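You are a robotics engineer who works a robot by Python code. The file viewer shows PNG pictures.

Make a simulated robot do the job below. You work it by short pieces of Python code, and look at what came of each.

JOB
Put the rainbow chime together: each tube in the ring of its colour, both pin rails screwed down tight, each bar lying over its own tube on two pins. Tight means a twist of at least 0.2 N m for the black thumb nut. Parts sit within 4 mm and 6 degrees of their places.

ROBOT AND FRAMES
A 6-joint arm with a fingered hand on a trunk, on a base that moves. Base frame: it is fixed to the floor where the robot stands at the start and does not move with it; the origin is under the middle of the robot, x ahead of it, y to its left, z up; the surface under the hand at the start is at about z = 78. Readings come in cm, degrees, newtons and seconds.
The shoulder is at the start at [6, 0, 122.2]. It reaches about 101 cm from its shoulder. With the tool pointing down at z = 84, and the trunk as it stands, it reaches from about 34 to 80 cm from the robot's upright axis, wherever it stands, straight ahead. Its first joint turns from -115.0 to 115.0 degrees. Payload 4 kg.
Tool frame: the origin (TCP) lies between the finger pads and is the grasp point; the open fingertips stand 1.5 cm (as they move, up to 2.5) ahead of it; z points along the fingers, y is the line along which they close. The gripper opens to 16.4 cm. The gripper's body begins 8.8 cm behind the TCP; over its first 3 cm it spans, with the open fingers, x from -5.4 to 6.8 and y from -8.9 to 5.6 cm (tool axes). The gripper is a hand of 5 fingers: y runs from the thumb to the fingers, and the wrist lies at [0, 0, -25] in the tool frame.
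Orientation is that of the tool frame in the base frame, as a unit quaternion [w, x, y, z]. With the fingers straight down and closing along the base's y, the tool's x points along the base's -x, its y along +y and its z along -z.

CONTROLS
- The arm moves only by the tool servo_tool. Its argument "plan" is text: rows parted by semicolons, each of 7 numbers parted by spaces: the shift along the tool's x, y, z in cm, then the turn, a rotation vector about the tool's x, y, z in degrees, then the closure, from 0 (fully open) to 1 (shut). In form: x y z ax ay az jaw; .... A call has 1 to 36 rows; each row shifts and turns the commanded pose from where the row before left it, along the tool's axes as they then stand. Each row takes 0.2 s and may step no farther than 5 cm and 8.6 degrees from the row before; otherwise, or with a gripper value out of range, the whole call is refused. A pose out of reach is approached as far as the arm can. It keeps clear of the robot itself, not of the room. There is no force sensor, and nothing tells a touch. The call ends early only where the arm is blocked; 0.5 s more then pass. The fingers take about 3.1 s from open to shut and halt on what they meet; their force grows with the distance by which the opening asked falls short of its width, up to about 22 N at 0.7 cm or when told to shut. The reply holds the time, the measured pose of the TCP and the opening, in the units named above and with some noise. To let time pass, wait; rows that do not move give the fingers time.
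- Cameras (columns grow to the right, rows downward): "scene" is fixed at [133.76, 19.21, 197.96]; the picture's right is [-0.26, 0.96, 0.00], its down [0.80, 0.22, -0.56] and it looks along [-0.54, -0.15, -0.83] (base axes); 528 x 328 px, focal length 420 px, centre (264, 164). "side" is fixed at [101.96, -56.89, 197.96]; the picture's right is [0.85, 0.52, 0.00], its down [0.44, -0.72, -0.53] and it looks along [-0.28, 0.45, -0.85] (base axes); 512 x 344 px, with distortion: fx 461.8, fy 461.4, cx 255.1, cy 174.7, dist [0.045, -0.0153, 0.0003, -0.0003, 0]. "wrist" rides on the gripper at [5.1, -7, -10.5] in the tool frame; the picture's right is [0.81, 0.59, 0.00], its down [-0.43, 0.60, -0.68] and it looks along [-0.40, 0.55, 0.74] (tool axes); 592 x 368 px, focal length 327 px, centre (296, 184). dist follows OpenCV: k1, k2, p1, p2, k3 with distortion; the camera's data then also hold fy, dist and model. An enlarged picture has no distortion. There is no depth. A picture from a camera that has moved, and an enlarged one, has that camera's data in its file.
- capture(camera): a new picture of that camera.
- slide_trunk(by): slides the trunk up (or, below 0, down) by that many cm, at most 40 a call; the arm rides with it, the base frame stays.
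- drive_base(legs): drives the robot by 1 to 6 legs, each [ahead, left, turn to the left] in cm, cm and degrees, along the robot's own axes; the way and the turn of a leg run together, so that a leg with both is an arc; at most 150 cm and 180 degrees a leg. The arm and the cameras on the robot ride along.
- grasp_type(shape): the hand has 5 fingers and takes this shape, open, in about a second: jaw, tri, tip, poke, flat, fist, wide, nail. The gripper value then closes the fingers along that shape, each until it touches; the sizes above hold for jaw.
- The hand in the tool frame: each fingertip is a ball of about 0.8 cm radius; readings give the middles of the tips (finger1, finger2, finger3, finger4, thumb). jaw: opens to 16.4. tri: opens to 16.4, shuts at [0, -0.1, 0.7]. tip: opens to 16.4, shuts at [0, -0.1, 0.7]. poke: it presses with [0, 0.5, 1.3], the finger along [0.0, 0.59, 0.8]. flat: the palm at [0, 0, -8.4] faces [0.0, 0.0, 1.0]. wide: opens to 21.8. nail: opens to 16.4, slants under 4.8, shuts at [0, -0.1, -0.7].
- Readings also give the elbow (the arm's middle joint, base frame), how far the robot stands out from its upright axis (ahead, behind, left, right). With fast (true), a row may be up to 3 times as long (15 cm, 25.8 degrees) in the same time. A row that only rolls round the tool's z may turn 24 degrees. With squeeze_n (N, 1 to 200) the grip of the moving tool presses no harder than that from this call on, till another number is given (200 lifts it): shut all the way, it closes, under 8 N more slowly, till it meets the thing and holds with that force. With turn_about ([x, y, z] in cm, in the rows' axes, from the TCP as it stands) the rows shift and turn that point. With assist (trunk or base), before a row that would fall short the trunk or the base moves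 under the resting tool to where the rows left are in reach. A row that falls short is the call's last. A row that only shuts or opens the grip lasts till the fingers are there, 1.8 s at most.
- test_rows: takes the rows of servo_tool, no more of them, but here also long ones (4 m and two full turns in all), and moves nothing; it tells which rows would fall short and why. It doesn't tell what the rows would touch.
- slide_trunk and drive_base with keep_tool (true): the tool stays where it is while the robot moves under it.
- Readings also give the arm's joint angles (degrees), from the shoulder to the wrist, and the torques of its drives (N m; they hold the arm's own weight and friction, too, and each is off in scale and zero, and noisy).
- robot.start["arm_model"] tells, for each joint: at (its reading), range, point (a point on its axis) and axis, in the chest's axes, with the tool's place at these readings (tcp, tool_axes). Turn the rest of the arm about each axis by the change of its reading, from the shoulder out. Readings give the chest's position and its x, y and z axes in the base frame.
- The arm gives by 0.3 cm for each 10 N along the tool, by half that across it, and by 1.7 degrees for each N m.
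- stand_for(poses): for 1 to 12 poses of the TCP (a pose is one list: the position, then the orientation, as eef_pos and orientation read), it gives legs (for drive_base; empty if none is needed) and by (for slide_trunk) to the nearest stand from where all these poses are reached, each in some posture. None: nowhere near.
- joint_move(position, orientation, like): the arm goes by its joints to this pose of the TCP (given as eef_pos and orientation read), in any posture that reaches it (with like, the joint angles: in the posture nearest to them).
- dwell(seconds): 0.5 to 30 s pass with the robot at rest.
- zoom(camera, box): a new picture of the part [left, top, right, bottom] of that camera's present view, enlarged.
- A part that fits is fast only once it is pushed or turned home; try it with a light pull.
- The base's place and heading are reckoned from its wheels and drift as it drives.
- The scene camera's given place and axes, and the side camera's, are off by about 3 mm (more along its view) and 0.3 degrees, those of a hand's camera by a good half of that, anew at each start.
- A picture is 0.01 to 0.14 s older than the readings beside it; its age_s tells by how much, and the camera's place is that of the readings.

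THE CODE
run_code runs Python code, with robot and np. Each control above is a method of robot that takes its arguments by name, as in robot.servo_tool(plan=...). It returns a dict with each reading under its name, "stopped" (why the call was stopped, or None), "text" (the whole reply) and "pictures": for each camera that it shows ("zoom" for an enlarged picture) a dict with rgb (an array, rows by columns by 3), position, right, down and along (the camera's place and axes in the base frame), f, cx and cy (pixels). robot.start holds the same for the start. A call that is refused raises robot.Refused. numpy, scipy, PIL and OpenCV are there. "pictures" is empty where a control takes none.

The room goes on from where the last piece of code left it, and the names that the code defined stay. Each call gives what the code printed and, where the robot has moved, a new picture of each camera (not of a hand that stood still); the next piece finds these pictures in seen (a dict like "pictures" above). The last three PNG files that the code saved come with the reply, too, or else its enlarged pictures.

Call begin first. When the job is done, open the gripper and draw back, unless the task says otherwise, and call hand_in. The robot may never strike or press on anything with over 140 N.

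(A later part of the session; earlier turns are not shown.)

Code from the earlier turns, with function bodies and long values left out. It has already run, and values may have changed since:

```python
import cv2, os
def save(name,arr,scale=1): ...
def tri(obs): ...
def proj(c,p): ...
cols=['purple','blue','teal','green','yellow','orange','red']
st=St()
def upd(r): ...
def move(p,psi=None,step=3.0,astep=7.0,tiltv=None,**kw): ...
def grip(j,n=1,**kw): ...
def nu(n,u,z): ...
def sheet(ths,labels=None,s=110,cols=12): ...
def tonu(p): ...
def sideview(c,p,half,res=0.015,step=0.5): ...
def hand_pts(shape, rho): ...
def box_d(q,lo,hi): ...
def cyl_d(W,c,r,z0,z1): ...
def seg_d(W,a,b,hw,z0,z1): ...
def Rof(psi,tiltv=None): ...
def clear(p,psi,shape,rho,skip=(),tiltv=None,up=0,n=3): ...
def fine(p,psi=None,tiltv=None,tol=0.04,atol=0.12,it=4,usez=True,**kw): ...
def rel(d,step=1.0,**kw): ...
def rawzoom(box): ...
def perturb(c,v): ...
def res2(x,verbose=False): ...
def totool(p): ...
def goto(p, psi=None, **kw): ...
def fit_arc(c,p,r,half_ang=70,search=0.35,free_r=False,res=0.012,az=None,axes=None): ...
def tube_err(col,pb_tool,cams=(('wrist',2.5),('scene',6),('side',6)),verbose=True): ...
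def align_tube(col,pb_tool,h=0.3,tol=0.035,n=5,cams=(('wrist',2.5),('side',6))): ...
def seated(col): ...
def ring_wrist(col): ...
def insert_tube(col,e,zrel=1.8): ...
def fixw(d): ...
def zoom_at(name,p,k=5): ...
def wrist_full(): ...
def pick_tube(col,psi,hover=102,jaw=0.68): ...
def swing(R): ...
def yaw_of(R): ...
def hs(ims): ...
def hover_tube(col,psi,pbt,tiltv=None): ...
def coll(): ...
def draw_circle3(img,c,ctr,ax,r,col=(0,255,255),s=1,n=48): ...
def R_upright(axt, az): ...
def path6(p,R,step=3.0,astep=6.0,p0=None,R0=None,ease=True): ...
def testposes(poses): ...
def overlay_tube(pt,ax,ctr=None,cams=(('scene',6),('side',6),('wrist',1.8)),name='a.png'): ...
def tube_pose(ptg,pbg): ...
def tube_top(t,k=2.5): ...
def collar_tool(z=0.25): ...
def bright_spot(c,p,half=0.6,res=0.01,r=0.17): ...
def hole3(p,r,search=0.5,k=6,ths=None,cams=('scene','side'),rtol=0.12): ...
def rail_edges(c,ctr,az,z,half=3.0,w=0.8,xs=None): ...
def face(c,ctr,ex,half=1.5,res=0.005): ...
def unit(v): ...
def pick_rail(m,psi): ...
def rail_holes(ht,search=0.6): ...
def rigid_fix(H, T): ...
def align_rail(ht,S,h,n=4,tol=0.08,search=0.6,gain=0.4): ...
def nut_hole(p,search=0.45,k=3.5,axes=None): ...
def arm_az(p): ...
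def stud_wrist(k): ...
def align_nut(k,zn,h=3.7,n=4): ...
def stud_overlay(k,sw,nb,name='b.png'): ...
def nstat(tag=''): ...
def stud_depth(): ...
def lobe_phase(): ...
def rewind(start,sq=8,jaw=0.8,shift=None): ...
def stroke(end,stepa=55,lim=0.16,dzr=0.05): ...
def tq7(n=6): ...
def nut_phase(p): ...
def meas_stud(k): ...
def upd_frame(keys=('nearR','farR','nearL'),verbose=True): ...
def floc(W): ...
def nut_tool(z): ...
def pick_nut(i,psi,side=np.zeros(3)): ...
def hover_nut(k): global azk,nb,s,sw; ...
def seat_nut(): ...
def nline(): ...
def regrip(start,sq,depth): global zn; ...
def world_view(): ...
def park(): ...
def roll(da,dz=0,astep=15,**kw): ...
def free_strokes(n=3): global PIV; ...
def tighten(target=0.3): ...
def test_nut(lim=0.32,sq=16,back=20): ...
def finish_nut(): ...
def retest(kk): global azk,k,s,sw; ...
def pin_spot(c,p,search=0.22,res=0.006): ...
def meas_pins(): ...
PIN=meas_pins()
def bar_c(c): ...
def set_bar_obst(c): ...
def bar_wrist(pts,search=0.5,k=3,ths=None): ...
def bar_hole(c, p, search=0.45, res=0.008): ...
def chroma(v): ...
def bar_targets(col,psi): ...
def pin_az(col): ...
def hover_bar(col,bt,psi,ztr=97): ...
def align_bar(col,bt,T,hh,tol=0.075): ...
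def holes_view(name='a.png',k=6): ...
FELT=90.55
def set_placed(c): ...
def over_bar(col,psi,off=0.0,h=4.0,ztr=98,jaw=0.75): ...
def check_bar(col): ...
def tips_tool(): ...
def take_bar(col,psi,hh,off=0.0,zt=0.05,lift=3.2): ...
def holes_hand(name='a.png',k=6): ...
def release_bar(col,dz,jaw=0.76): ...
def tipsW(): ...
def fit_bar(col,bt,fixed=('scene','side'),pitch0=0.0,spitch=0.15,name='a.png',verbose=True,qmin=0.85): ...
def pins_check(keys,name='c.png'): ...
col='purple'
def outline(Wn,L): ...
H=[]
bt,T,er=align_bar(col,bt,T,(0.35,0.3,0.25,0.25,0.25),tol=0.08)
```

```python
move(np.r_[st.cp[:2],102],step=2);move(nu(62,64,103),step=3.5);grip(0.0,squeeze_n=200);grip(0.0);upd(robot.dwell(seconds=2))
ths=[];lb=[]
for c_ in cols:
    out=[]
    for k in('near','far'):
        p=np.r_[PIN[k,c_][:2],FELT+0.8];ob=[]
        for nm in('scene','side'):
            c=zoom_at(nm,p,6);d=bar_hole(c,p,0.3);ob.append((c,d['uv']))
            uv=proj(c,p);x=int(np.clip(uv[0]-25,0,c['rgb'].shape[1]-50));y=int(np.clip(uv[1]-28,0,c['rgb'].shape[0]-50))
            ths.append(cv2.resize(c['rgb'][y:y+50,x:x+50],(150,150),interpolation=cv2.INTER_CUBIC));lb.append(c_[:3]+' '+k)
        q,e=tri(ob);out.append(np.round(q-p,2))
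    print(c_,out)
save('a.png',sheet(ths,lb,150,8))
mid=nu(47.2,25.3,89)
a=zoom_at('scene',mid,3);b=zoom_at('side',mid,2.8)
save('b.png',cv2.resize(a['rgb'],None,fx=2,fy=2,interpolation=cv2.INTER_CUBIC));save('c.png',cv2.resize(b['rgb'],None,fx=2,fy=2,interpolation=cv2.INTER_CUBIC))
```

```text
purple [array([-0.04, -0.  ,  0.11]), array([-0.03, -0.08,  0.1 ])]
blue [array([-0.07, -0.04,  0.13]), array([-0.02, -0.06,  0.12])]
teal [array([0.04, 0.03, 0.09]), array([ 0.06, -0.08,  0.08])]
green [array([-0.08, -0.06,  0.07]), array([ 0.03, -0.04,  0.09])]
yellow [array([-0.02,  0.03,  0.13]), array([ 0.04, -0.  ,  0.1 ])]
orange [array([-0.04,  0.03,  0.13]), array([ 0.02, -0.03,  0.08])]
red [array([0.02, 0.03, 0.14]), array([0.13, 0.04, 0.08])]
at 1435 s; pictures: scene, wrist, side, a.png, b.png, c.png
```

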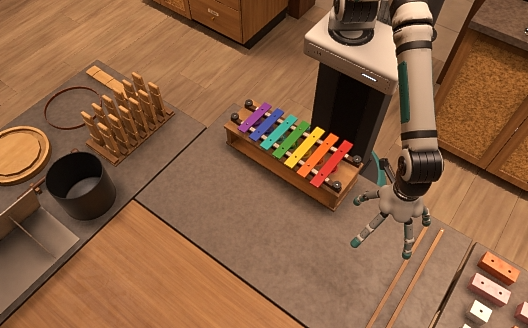

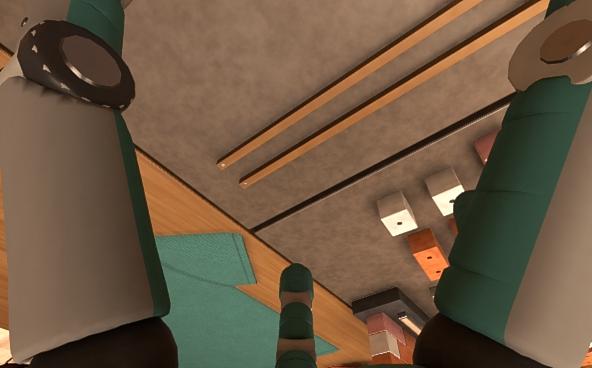

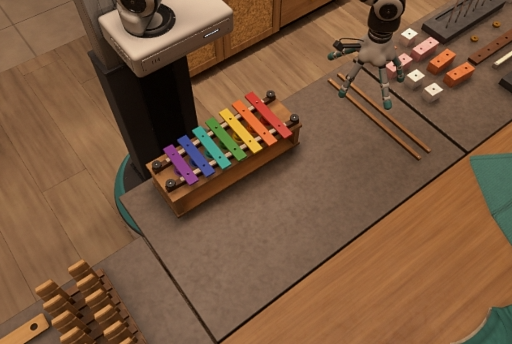

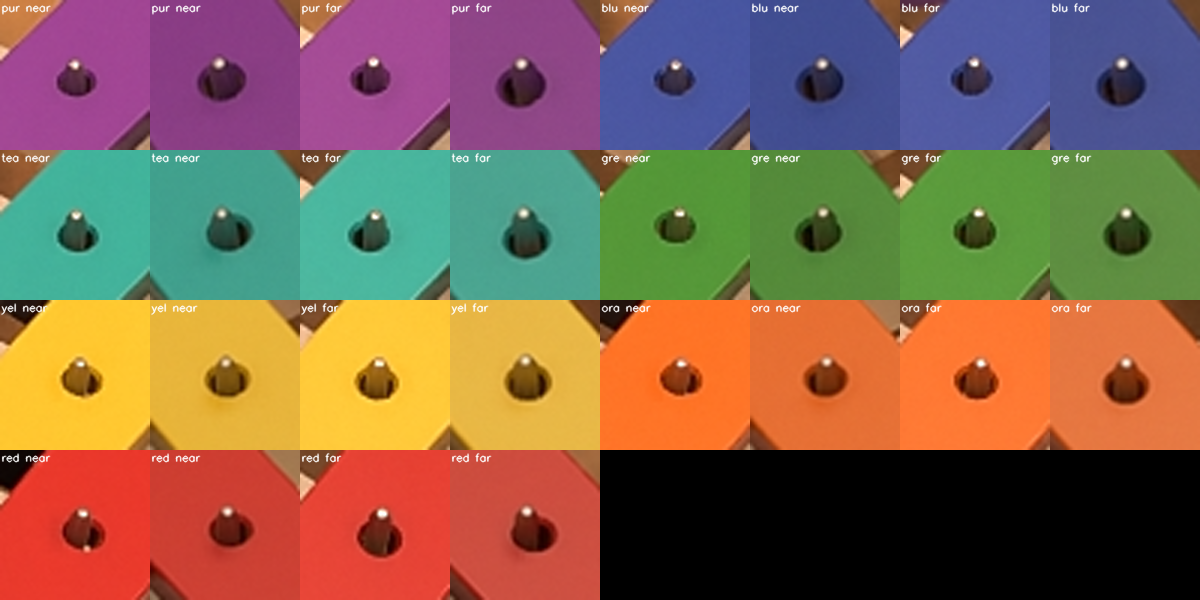

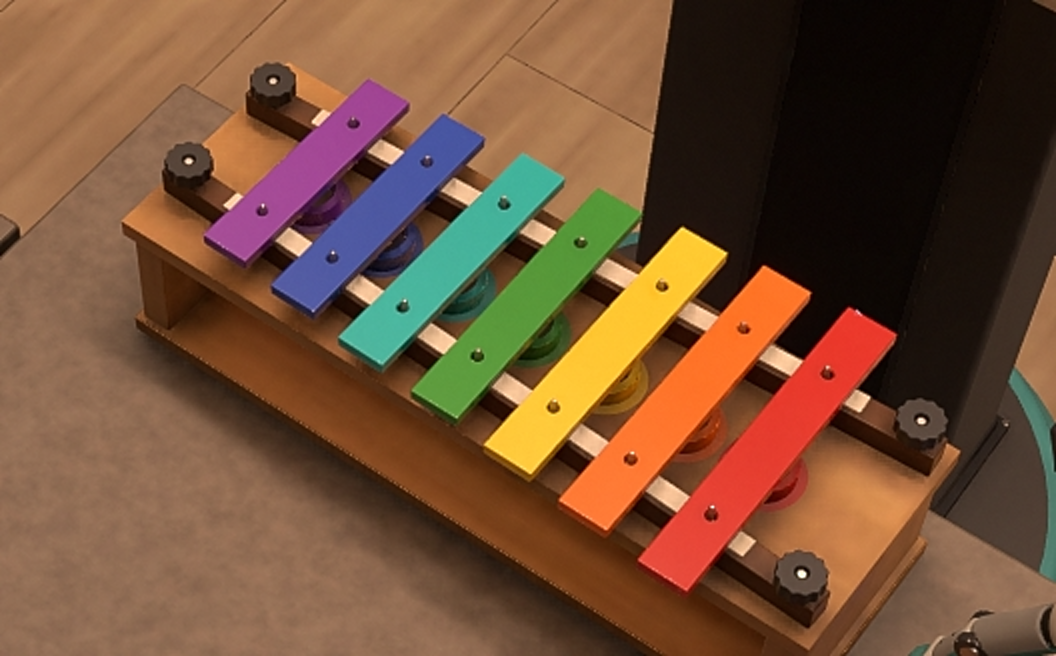

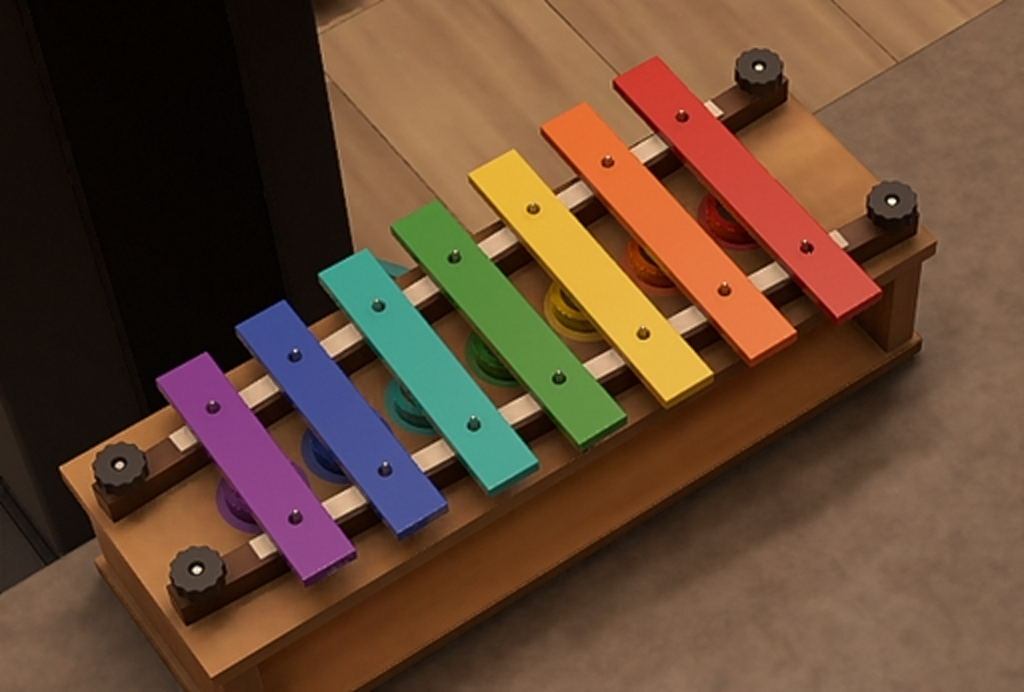

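```python
rows=[]
for nm in('scene','side'):
    a=robot.start['pictures'][nm]['rgb'];b=robot.capture(camera=nm)['pictures'][nm]['rgb']
    rows.append(np.hstack([cv2.resize(x,(560,360)) for x in(a,b)]))
save('a.png',np.vstack(rows));print(st.r['gripper_width'],tonu(st.p))
```

```text
16.38 [ 61.5   63.9  103.05]
at 1435 s; pictures: a.png
```

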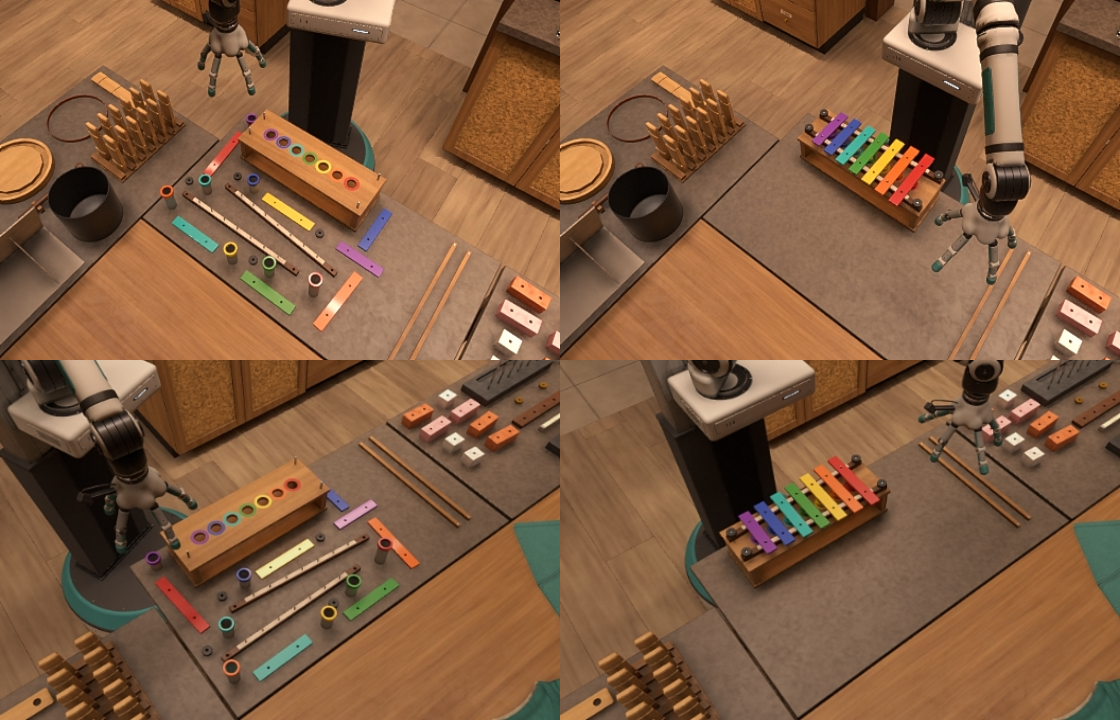

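Request:
hand_in()

```text
Handed in.
```

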